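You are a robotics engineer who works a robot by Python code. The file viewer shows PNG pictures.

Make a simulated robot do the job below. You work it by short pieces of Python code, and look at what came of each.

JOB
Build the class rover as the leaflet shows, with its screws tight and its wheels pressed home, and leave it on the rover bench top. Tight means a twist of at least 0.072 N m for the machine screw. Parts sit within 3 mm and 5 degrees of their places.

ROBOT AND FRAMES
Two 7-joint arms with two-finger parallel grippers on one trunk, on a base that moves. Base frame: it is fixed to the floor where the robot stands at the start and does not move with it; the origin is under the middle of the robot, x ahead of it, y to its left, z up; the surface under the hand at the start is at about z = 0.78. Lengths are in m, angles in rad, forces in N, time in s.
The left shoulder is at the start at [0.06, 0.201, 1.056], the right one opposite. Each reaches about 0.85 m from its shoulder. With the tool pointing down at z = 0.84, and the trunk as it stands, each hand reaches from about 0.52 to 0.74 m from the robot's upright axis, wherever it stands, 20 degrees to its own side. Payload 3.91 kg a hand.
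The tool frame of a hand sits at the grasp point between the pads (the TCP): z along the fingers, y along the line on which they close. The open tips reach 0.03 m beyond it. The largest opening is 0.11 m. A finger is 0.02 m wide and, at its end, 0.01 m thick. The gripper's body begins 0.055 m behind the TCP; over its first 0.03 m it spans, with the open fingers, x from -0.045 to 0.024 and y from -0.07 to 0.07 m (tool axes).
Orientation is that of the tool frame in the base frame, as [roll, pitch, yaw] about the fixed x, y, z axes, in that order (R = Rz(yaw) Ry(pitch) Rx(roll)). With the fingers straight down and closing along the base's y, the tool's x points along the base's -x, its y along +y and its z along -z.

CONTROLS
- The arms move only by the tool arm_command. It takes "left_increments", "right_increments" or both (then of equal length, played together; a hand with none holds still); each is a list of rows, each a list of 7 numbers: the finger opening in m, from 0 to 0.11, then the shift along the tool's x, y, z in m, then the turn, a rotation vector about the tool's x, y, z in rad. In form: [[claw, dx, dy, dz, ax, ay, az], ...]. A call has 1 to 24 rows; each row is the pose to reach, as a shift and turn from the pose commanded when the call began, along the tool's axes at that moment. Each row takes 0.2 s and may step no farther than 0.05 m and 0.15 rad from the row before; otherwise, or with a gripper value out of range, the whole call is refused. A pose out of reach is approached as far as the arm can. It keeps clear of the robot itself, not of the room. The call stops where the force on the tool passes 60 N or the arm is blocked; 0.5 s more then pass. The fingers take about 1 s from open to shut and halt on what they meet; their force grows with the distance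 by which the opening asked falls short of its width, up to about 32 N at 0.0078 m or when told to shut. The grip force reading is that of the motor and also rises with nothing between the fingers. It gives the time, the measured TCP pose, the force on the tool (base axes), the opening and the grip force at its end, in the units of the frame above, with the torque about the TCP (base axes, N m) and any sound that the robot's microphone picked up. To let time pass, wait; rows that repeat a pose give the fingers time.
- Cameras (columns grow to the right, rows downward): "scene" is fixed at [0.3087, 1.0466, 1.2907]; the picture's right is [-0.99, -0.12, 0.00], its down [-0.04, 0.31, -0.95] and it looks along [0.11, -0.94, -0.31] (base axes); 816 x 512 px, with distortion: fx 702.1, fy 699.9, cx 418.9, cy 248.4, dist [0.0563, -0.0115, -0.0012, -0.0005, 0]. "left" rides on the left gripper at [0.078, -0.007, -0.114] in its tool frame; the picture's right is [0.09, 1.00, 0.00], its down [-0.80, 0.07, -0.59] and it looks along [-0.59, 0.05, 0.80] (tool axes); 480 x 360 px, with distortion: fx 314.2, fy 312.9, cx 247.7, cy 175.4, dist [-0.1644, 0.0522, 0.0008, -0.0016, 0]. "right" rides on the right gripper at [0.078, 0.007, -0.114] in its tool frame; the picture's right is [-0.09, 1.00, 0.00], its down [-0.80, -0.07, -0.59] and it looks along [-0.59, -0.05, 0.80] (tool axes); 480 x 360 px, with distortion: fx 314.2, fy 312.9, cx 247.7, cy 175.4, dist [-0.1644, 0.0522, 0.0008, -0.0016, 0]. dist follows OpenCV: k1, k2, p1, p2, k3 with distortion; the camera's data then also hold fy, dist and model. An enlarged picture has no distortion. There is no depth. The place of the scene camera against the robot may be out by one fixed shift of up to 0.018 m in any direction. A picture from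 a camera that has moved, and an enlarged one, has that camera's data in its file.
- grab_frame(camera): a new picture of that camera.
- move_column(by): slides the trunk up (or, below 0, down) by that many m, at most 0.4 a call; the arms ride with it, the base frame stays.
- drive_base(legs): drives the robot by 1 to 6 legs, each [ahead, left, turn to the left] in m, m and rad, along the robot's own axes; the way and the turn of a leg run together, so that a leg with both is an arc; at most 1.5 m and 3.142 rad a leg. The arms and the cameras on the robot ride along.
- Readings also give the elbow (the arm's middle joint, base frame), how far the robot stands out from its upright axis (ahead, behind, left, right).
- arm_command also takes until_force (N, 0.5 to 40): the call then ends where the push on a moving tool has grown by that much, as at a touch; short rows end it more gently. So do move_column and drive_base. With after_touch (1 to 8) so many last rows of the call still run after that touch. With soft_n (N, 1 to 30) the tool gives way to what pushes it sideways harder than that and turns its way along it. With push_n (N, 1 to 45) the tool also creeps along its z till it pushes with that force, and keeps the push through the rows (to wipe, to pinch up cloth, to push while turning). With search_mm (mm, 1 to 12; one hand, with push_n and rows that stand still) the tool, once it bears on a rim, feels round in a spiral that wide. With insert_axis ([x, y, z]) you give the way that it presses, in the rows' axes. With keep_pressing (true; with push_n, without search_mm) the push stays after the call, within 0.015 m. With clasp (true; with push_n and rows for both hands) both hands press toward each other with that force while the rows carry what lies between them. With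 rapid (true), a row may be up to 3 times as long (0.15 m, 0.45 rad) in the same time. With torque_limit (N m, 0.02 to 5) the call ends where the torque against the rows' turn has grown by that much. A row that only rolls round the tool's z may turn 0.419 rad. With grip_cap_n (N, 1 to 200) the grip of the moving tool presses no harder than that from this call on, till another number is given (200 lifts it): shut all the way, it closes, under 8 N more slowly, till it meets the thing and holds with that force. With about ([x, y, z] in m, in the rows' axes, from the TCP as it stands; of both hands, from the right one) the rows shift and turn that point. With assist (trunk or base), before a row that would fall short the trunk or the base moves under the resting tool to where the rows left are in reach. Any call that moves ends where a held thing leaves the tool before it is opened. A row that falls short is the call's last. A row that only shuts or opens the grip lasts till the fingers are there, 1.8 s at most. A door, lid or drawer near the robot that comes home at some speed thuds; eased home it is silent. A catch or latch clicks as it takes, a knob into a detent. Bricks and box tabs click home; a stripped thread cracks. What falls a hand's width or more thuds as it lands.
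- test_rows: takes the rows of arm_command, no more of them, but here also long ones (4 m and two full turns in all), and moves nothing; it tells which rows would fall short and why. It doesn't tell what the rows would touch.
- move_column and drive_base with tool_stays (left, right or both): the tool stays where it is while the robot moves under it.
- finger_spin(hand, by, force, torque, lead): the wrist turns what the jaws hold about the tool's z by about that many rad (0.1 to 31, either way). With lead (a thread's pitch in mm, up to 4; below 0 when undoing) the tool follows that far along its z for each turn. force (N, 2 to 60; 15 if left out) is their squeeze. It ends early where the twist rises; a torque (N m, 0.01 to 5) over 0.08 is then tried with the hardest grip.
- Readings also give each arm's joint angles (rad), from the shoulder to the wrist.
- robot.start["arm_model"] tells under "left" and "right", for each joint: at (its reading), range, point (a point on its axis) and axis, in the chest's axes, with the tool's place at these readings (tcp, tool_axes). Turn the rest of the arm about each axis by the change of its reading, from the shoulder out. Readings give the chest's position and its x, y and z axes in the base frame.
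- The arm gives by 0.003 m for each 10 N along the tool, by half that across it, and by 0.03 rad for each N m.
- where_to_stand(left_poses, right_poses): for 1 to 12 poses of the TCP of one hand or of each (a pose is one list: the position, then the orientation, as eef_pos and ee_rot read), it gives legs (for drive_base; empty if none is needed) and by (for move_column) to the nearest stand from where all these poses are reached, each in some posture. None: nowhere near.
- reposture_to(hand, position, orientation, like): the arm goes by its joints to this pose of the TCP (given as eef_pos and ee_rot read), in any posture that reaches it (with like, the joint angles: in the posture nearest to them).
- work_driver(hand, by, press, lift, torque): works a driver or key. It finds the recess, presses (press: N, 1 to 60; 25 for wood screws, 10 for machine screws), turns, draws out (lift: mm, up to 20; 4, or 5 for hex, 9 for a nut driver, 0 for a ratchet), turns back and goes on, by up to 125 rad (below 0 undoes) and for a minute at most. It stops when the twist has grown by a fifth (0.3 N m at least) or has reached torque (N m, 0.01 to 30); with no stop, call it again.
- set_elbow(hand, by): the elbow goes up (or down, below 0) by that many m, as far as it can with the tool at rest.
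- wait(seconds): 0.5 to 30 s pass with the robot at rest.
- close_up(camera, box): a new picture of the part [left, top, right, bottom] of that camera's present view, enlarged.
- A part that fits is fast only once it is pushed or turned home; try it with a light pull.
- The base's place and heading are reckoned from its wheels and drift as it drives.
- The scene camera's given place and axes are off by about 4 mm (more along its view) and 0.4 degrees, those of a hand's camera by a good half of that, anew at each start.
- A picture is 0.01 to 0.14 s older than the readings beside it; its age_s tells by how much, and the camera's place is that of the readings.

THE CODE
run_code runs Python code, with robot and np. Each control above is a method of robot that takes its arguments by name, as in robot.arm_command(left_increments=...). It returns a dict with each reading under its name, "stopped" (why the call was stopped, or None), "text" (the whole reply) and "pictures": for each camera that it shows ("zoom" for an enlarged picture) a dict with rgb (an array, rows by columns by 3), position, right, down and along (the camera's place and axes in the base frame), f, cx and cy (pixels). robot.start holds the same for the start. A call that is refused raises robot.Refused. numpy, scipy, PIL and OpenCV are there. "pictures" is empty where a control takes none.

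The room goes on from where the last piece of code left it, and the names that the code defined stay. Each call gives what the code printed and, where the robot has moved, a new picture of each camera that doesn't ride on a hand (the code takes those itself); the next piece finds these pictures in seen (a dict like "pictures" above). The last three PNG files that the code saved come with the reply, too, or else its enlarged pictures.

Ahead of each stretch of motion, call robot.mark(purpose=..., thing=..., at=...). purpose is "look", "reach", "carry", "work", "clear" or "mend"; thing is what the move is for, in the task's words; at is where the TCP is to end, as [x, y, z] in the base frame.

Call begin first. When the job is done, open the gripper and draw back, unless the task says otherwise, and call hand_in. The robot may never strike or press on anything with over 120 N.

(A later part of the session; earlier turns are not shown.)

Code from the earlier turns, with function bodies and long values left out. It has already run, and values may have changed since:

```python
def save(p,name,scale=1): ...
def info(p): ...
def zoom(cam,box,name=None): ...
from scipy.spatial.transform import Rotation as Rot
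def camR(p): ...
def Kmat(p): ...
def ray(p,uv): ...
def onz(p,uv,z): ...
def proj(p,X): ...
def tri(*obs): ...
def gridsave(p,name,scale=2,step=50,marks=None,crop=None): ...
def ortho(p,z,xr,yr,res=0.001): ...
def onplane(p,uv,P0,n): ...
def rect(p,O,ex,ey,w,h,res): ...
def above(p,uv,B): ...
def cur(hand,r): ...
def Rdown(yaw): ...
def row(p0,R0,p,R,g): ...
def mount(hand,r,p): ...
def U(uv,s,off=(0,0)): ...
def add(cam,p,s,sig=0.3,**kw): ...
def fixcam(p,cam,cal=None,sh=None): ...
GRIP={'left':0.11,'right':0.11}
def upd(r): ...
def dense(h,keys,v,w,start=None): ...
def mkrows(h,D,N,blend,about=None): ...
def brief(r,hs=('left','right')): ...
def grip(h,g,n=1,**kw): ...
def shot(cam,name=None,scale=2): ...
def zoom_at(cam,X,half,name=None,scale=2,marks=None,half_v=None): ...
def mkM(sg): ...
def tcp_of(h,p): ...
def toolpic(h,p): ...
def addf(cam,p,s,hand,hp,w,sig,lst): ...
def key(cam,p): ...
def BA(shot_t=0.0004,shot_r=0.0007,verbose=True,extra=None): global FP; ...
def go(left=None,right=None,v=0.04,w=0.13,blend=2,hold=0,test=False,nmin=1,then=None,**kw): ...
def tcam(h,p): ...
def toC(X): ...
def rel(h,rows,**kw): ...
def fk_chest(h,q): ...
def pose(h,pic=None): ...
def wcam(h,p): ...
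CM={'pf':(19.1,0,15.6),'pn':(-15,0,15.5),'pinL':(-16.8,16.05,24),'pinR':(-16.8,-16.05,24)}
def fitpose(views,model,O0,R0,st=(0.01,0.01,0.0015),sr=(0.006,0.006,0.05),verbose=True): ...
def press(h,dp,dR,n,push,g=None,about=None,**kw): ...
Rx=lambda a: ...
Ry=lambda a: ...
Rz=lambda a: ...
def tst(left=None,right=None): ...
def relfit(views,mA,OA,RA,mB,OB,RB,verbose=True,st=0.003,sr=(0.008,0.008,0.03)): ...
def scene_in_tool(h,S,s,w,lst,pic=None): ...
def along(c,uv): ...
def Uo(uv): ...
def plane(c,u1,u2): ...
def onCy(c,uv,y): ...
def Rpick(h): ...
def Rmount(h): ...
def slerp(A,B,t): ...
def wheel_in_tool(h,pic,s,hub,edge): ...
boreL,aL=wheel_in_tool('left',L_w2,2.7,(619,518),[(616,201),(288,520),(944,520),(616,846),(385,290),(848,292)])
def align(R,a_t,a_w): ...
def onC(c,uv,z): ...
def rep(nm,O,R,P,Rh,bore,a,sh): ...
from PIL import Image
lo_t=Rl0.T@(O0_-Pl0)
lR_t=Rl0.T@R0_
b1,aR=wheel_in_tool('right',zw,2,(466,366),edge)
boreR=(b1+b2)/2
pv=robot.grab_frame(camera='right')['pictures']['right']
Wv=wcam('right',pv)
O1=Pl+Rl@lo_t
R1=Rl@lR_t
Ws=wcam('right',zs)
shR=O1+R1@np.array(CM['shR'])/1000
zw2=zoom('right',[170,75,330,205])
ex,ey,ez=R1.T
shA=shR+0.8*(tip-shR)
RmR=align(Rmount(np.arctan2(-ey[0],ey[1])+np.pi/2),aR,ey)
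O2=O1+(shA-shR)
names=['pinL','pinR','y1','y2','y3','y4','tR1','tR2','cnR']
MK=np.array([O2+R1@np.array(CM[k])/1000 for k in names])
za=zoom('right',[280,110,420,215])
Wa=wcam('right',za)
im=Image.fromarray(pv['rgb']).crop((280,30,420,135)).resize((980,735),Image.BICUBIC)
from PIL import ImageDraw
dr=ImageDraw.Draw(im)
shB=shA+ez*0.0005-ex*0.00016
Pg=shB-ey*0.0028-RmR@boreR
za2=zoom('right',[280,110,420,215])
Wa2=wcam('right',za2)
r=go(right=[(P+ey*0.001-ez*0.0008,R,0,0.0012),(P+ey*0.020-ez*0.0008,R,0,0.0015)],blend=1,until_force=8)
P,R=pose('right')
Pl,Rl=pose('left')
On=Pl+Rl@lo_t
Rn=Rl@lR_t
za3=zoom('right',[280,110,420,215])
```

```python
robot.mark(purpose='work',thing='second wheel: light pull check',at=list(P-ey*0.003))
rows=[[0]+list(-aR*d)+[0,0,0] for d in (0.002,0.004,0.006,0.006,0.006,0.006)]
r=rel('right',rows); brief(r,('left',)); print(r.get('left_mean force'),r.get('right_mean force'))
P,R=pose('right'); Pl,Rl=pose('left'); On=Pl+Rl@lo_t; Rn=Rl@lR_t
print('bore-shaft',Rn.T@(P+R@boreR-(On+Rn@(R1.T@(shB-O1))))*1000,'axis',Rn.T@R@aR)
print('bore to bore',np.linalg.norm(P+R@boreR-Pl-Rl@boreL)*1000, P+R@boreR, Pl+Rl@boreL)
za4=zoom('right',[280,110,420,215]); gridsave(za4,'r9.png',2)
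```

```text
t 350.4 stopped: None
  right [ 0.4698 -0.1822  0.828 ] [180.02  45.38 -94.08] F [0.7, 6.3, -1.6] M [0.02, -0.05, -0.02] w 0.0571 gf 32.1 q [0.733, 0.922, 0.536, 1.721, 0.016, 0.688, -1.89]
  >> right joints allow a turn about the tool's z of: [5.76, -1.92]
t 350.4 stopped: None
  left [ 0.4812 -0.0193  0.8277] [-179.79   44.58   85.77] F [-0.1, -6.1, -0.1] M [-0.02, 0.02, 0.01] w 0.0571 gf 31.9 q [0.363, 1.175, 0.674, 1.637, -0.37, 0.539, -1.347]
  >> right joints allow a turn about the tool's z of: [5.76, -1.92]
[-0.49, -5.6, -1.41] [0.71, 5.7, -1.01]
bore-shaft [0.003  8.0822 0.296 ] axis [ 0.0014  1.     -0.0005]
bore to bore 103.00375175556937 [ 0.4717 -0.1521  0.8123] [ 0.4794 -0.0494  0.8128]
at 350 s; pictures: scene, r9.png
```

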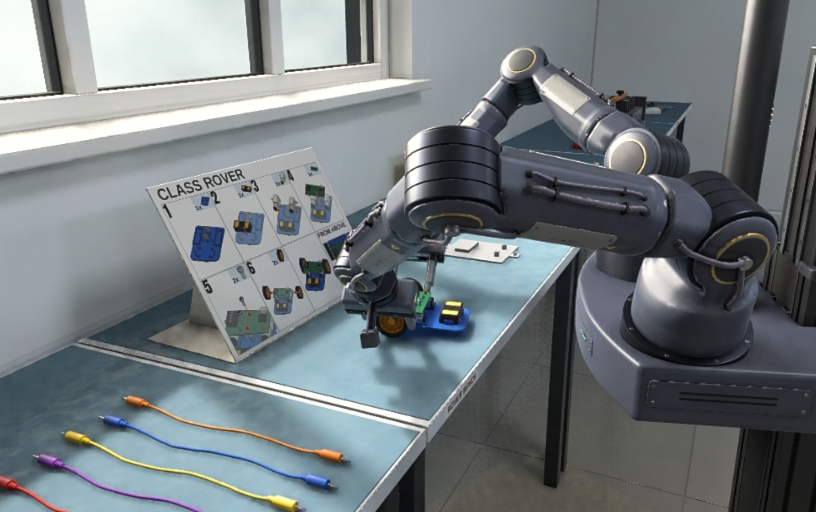

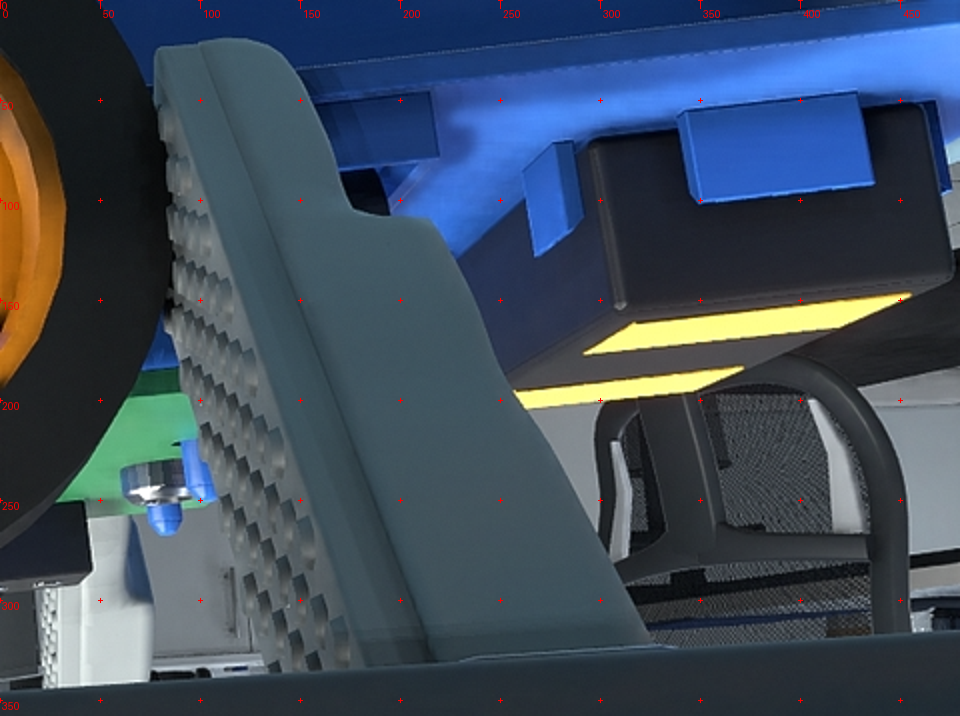

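```python
Pr,Rr=pose('right'); Pl,Rl=pose('left')
robot.mark(purpose='carry',thing='rover: set down on the rover bench top',at=list(Pr+ey*0.003-[0,0,0.0035]))
rowsR=[];rowsL=[]
for a_,dz in ((0.002,0.0),(0.0045,0.001),(0.0055,0.0025),(0.0055,0.0037),(0.0055,0.0042),(0.0055,0.0042),(0.0055,0.0042)):
    rowsR.append([0]+list(aR*a_+Rr.T@[0,0,-dz])+[0,0,0]); rowsL.append([0]+list(Rl.T@[0,0,-dz])+[0,0,0])
r=upd(robot.arm_command(left_increments=rowsL,right_increments=rowsR)); brief(r); print(r.get('left_mean force'),r.get('right_mean force'))
P,R=pose('right'); Pl,Rl=pose('left'); print(P+R@boreR, Pl+Rl@boreL)
z1=zoom_at('scene',np.array([0.46,-0.06,0.81]),70,'s1.png',1)
z2=zoom('right',[170,50,330,170]); gridsave(z2,'r9.png',2)
z3=zoom('left',[170,50,330,170]); gridsave(z3,'l9.png',2)
```

```text
t 351.9 stopped: None
  left [ 0.4821 -0.0189  0.8264] [-178.19   44.58   87.09] F [-0.6, -1.6, 4.9] M [-0.01, 0.62, 0.06] w 0.0571 gf 31.6 q [0.367, 1.182, 0.672, 1.625, -0.363, 0.555, -1.346]
  right [ 0.4704 -0.1789  0.8255] [178.65  45.55 -95.11] F [2.5, -2.3, 6.7] M [0.03, 0.7, -0.02] w 0.0569 gf 31.9 q [0.723, 0.932, 0.529, 1.709, 0.016, 0.696, -1.876]
  >> left joints allow a turn about the tool's z of: [2.094, -5.411] | right joints allow a turn about the tool's z of: [5.76, -1.92]
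[-0.53, -1.58, 4.17] [3.4, -2.76, 6.39]
[ 0.4721 -0.15    0.8105] [ 0.4793 -0.0477  0.8108]
at 352 s; pictures: scene, s1.png, r9.png, l9.png
```

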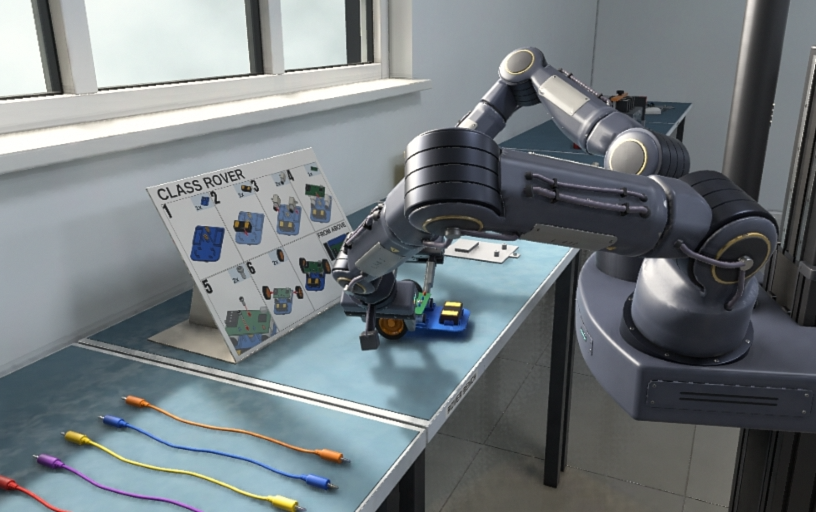

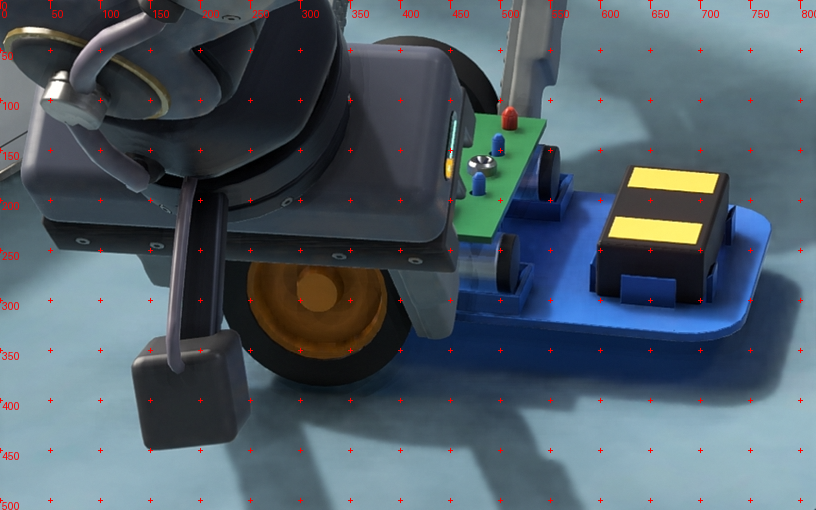

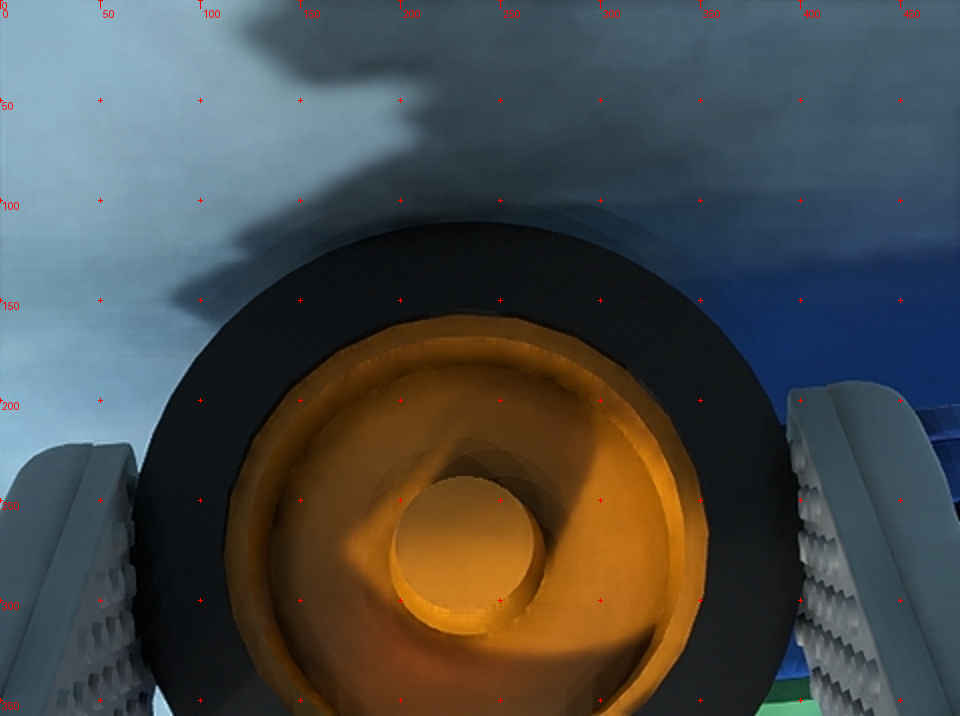

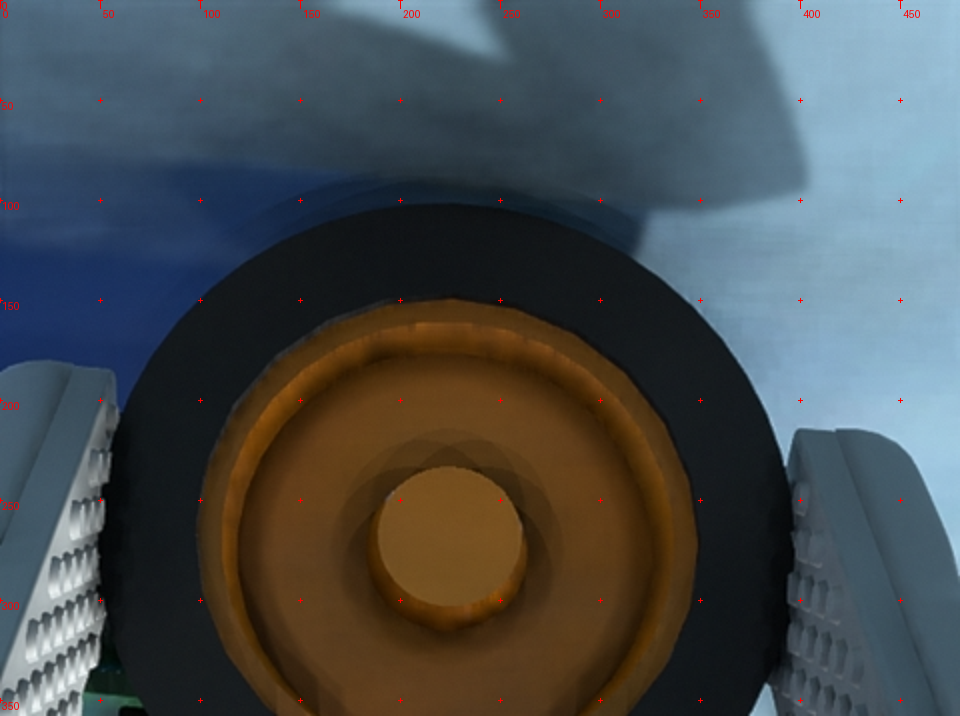

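```python
Pr,Rr=pose('right'); Pl,Rl=pose('left')
def pitchrow(R,bore,ang,dw=(0,0,0)):
    rv=R.T@ey*ang; d=bore-Rot.from_rotvec(rv).as_matrix()@bore+R.T@np.array(dw)
    return [0]+list(d)+list(rv)
fr=(0.35,0.75,1,1,1,1)
r=upd(robot.arm_command(left_increments=[pitchrow(Rl,boreL,np.radians(1.8)*f) for f in fr],right_increments=[pitchrow(Rr,boreR,np.radians(1.8)*f,-ey*0.001*f) for f in fr])); brief(r); print(r.get('left_mean force'),r.get('right_mean force'))
P,R=pose('right'); Pl,Rl=pose('left'); print(P+R@boreR, Pl+Rl@boreL)
```

```text
t 353.2 stopped: None
  left [ 0.4817 -0.0169  0.8246] [-177.16   44.86   87.83] F [-1.7, -1.4, 0.9] M [-0.09, 0.05, -0.04] w 0.0571 gf 32.1 q [0.367, 1.19, 0.674, 1.611, -0.36, 0.572, -1.347]
  right [ 0.4706 -0.1785  0.8238] [177.5   45.26 -96.03] F [0.9, 2.0, 3.4] M [-0.08, 0.08, -0.03] w 0.0571 gf 31.8 q [0.714, 0.934, 0.52, 1.7, 0.016, 0.707, -1.862]
  >> left joints allow a turn about the tool's z of: [2.094, -5.411] | right joints allow a turn about the tool's z of: [5.585, -1.92]
[-1.55, -1.5, 1.26] [1.16, 1.62, 2.64]
[ 0.4727 -0.1502  0.8088] [ 0.4797 -0.0473  0.8091]
at 353 s; pictures: scene
```

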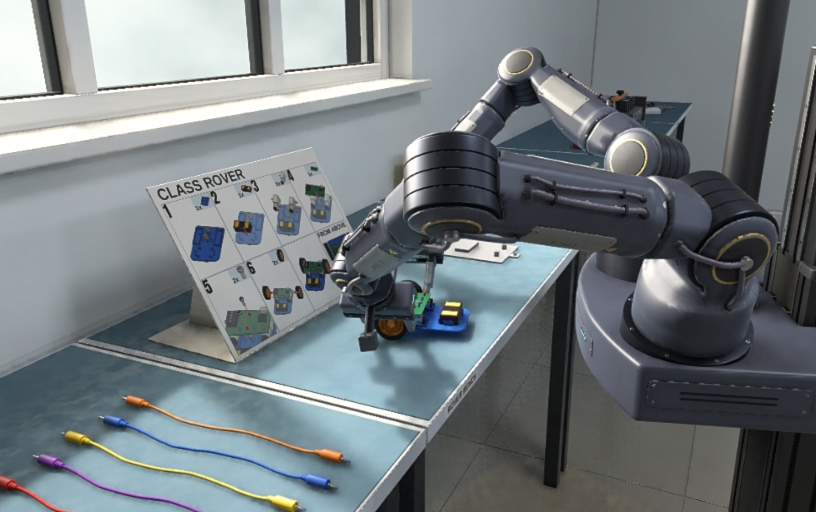

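```python
Pr,Rr=pose('right'); Pl,Rl=pose('left')
yy=np.radians(-4.3)
RlE=Rz(yy-np.pi/2)@Ry(-np.radians(22))@Rdown(0); RrE=Rz(yy+np.pi/2)@Ry(-np.radians(22))@Rdown(0)
print(np.degrees((Rot.from_matrix(RlE)*Rot.from_matrix(Rl).inv()).magnitude()),np.degrees((Rot.from_matrix(RrE)*Rot.from_matrix(Rr).inv()).magnitude()))
PlE=np.array([0.465,0.045,0.965]); PrE=np.array([0.445,-0.235,0.955])
L=[(Pl-Rl[:,2]*0.045,Rl,0.078,0.015),(PlE,RlE,0.085,0.03)]; Rk=[(Pr-Rr[:,2]*0.045,Rr,0.078,0.015),(PrE,RrE,0.085,0.03)]
go(left=L,right=Rk,test=True)
robot.mark(purpose='clear',thing='rover wheels',at=list(PrE))
r=upd(robot.arm_command(left_increments=[[0.076,0,0,0,0,0,0]],right_increments=[[0.076,0,0,0,0,0,0]])); GRIP.update(left=0.076,right=0.076); brief(r)
assert min(r['left_grip_width'],r['right_grip_width'])>0.07 and not r['stopped']
r=go(left=L,right=Rk)
for c in ('left','right'):
    p=robot.grab_frame(camera=c)['pictures'][c]; gridsave(p,f'f_{c}.png',2)
z1=zoom_at('scene',np.array([0.44,-0.09,0.81]),70,'s1.png',1)
```

```text
22.971137141751523 23.327550447167493
TEST 9 rows: every row is in reach
t 354.2 stopped: None
  left [ 0.4821 -0.0164  0.8242] [-177.04   44.75   87.83] F [0.3, -0.4, 1.0] M [0.0, 0.03, -0.02] w 0.0758 gf 0.1 q [0.368, 1.192, 0.674, 1.611, -0.36, 0.572, -1.347]
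  right [ 0.4712 -0.1791  0.8231] [177.39  45.32 -96.2 ] F [0.3, 0.1, -0.1] M [-0.02, -0.01, -0.02] w 0.076 gf 0.1 q [0.716, 0.935, 0.52, 1.702, 0.016, 0.707, -1.864]
  >> left joints allow a turn about the tool's z of: [2.094, -5.411] | right joints allow a turn about the tool's z of: [5.585, -1.92]
t 357.2 stopped: None
  left [0.4633 0.0463 0.9633] [179.56  21.66  85.54] F [0.2, -0.8, -0.7] M [0.03, -0.05, 0.03] w 0.085 gf 0.1 q [0.157, 0.681, 0.585, 1.716, -0.419, 0.888, -1.049]
  right [ 0.445  -0.2349  0.9547] [-179.74   22.23  -93.79] F [-0.1, -0.8, 1.8] M [-0.02, 0.01, -0.01] w 0.0849 gf 0.0 q [0.522, 0.436, 0.421, 1.812, -0.169, 0.908, -1.545]
  >> left joints allow a turn about the tool's z of: [2.443, -5.236] | right joints allow a turn about the tool's z of: [5.585, -2.269]
  pose left [0.4636 0.0456 0.9637] err [-1.4  0.6 -1.3] [ 0.27 -0.42 -0.07]
  pose right [ 0.4447 -0.2354  0.9546] err [-0.3 -0.4 -0.4] [ 0.2  -0.25  0.38]
at 357 s; pictures: scene, f_left.png, f_right.png, s1.png
```

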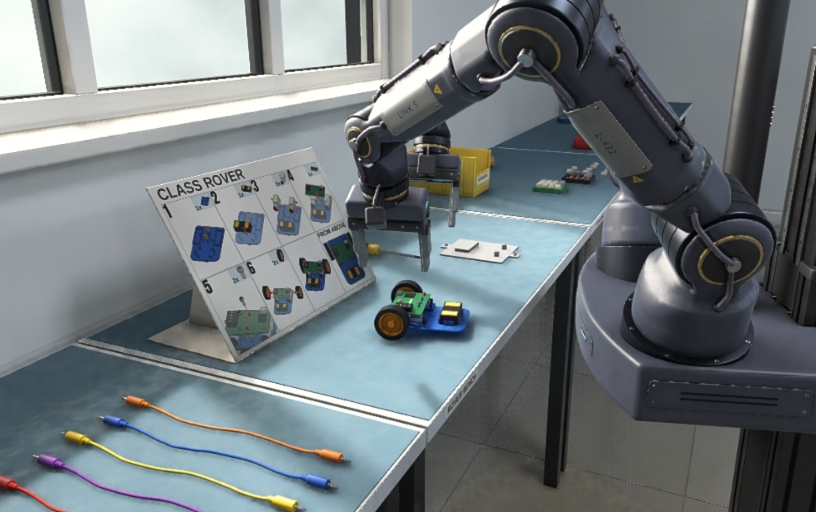

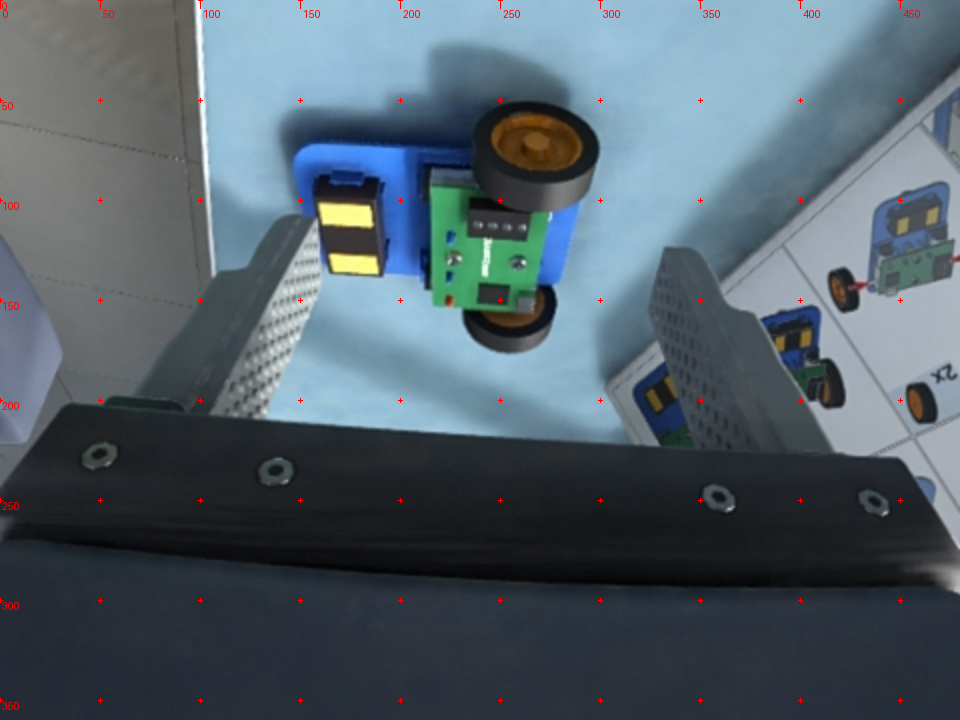

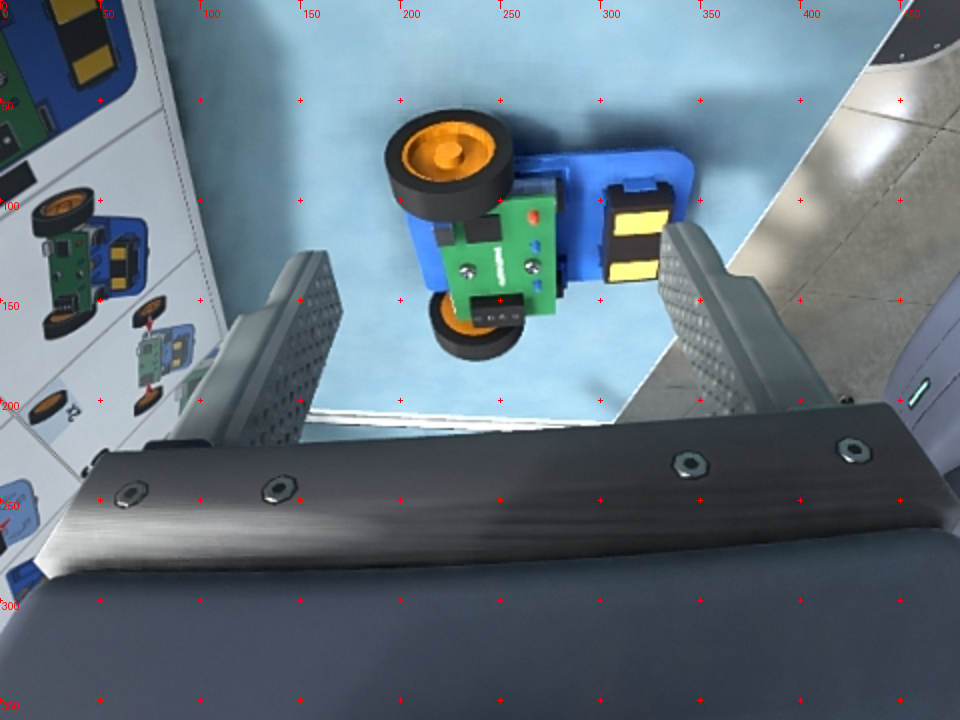

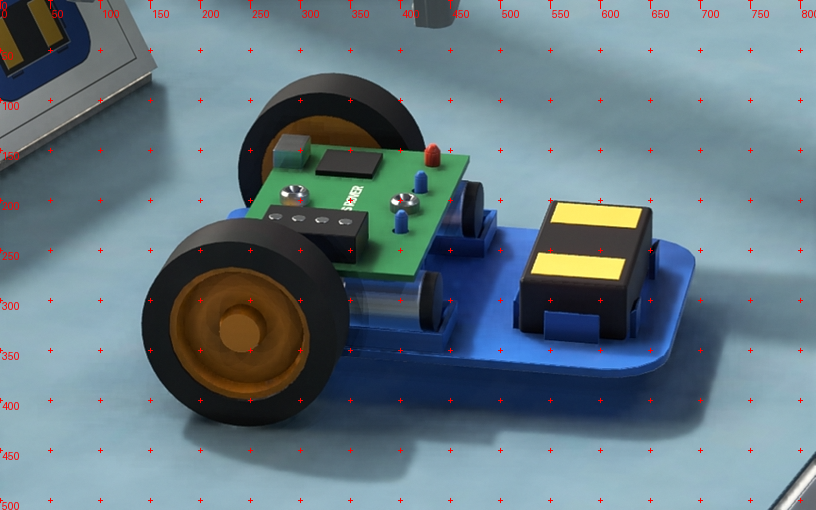

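```python
zr=zoom('right',[180,45,360,190]); gridsave(zr,'f1.png',2)
zl=zoom('left',[135,40,315,185]); gridsave(zl,'f2.png',2)
zf=zoom('scene',[225,205,385,345]); gridsave(zf,'f3.png',1); print(zr['rgb'].shape,zl['rgb'].shape)
```

```text
(358, 480, 3) (358, 480, 3)
at 357 s; pictures: f1.png, f2.png, f3.png
```

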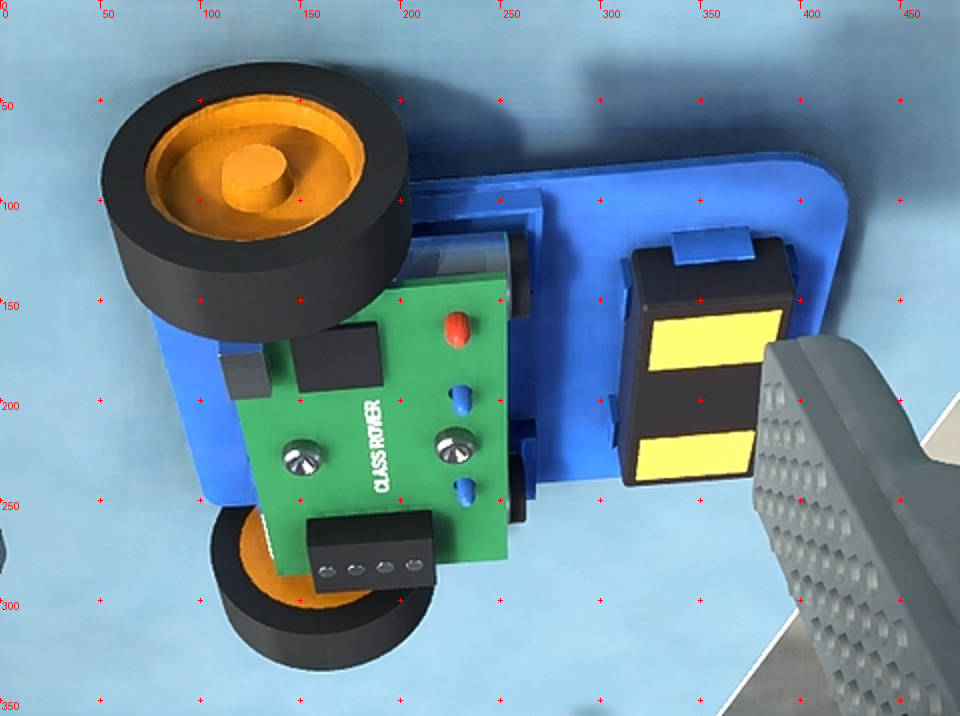

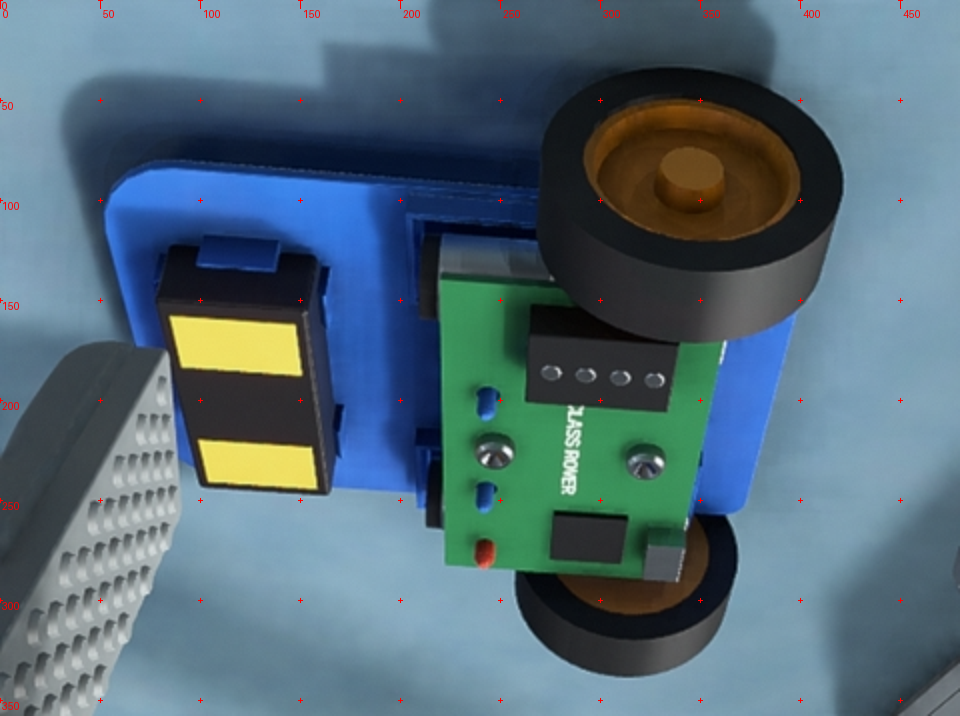

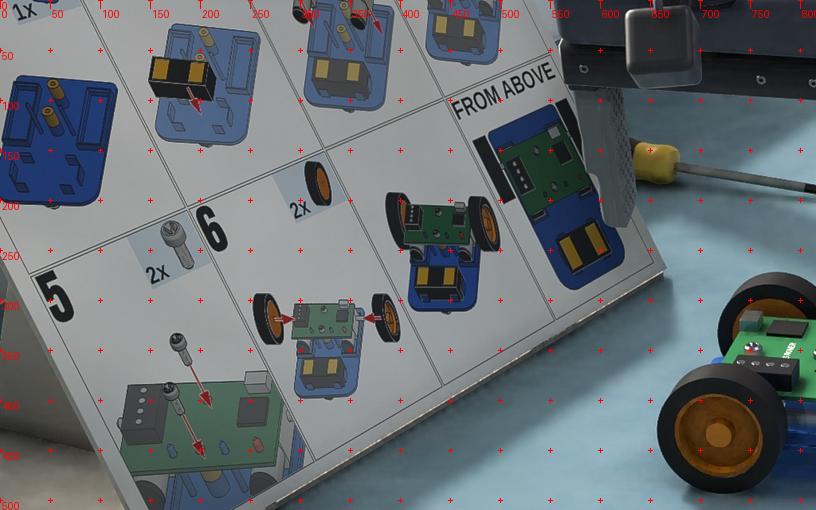

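Request:
hand_in()

```text
Handed in.
```

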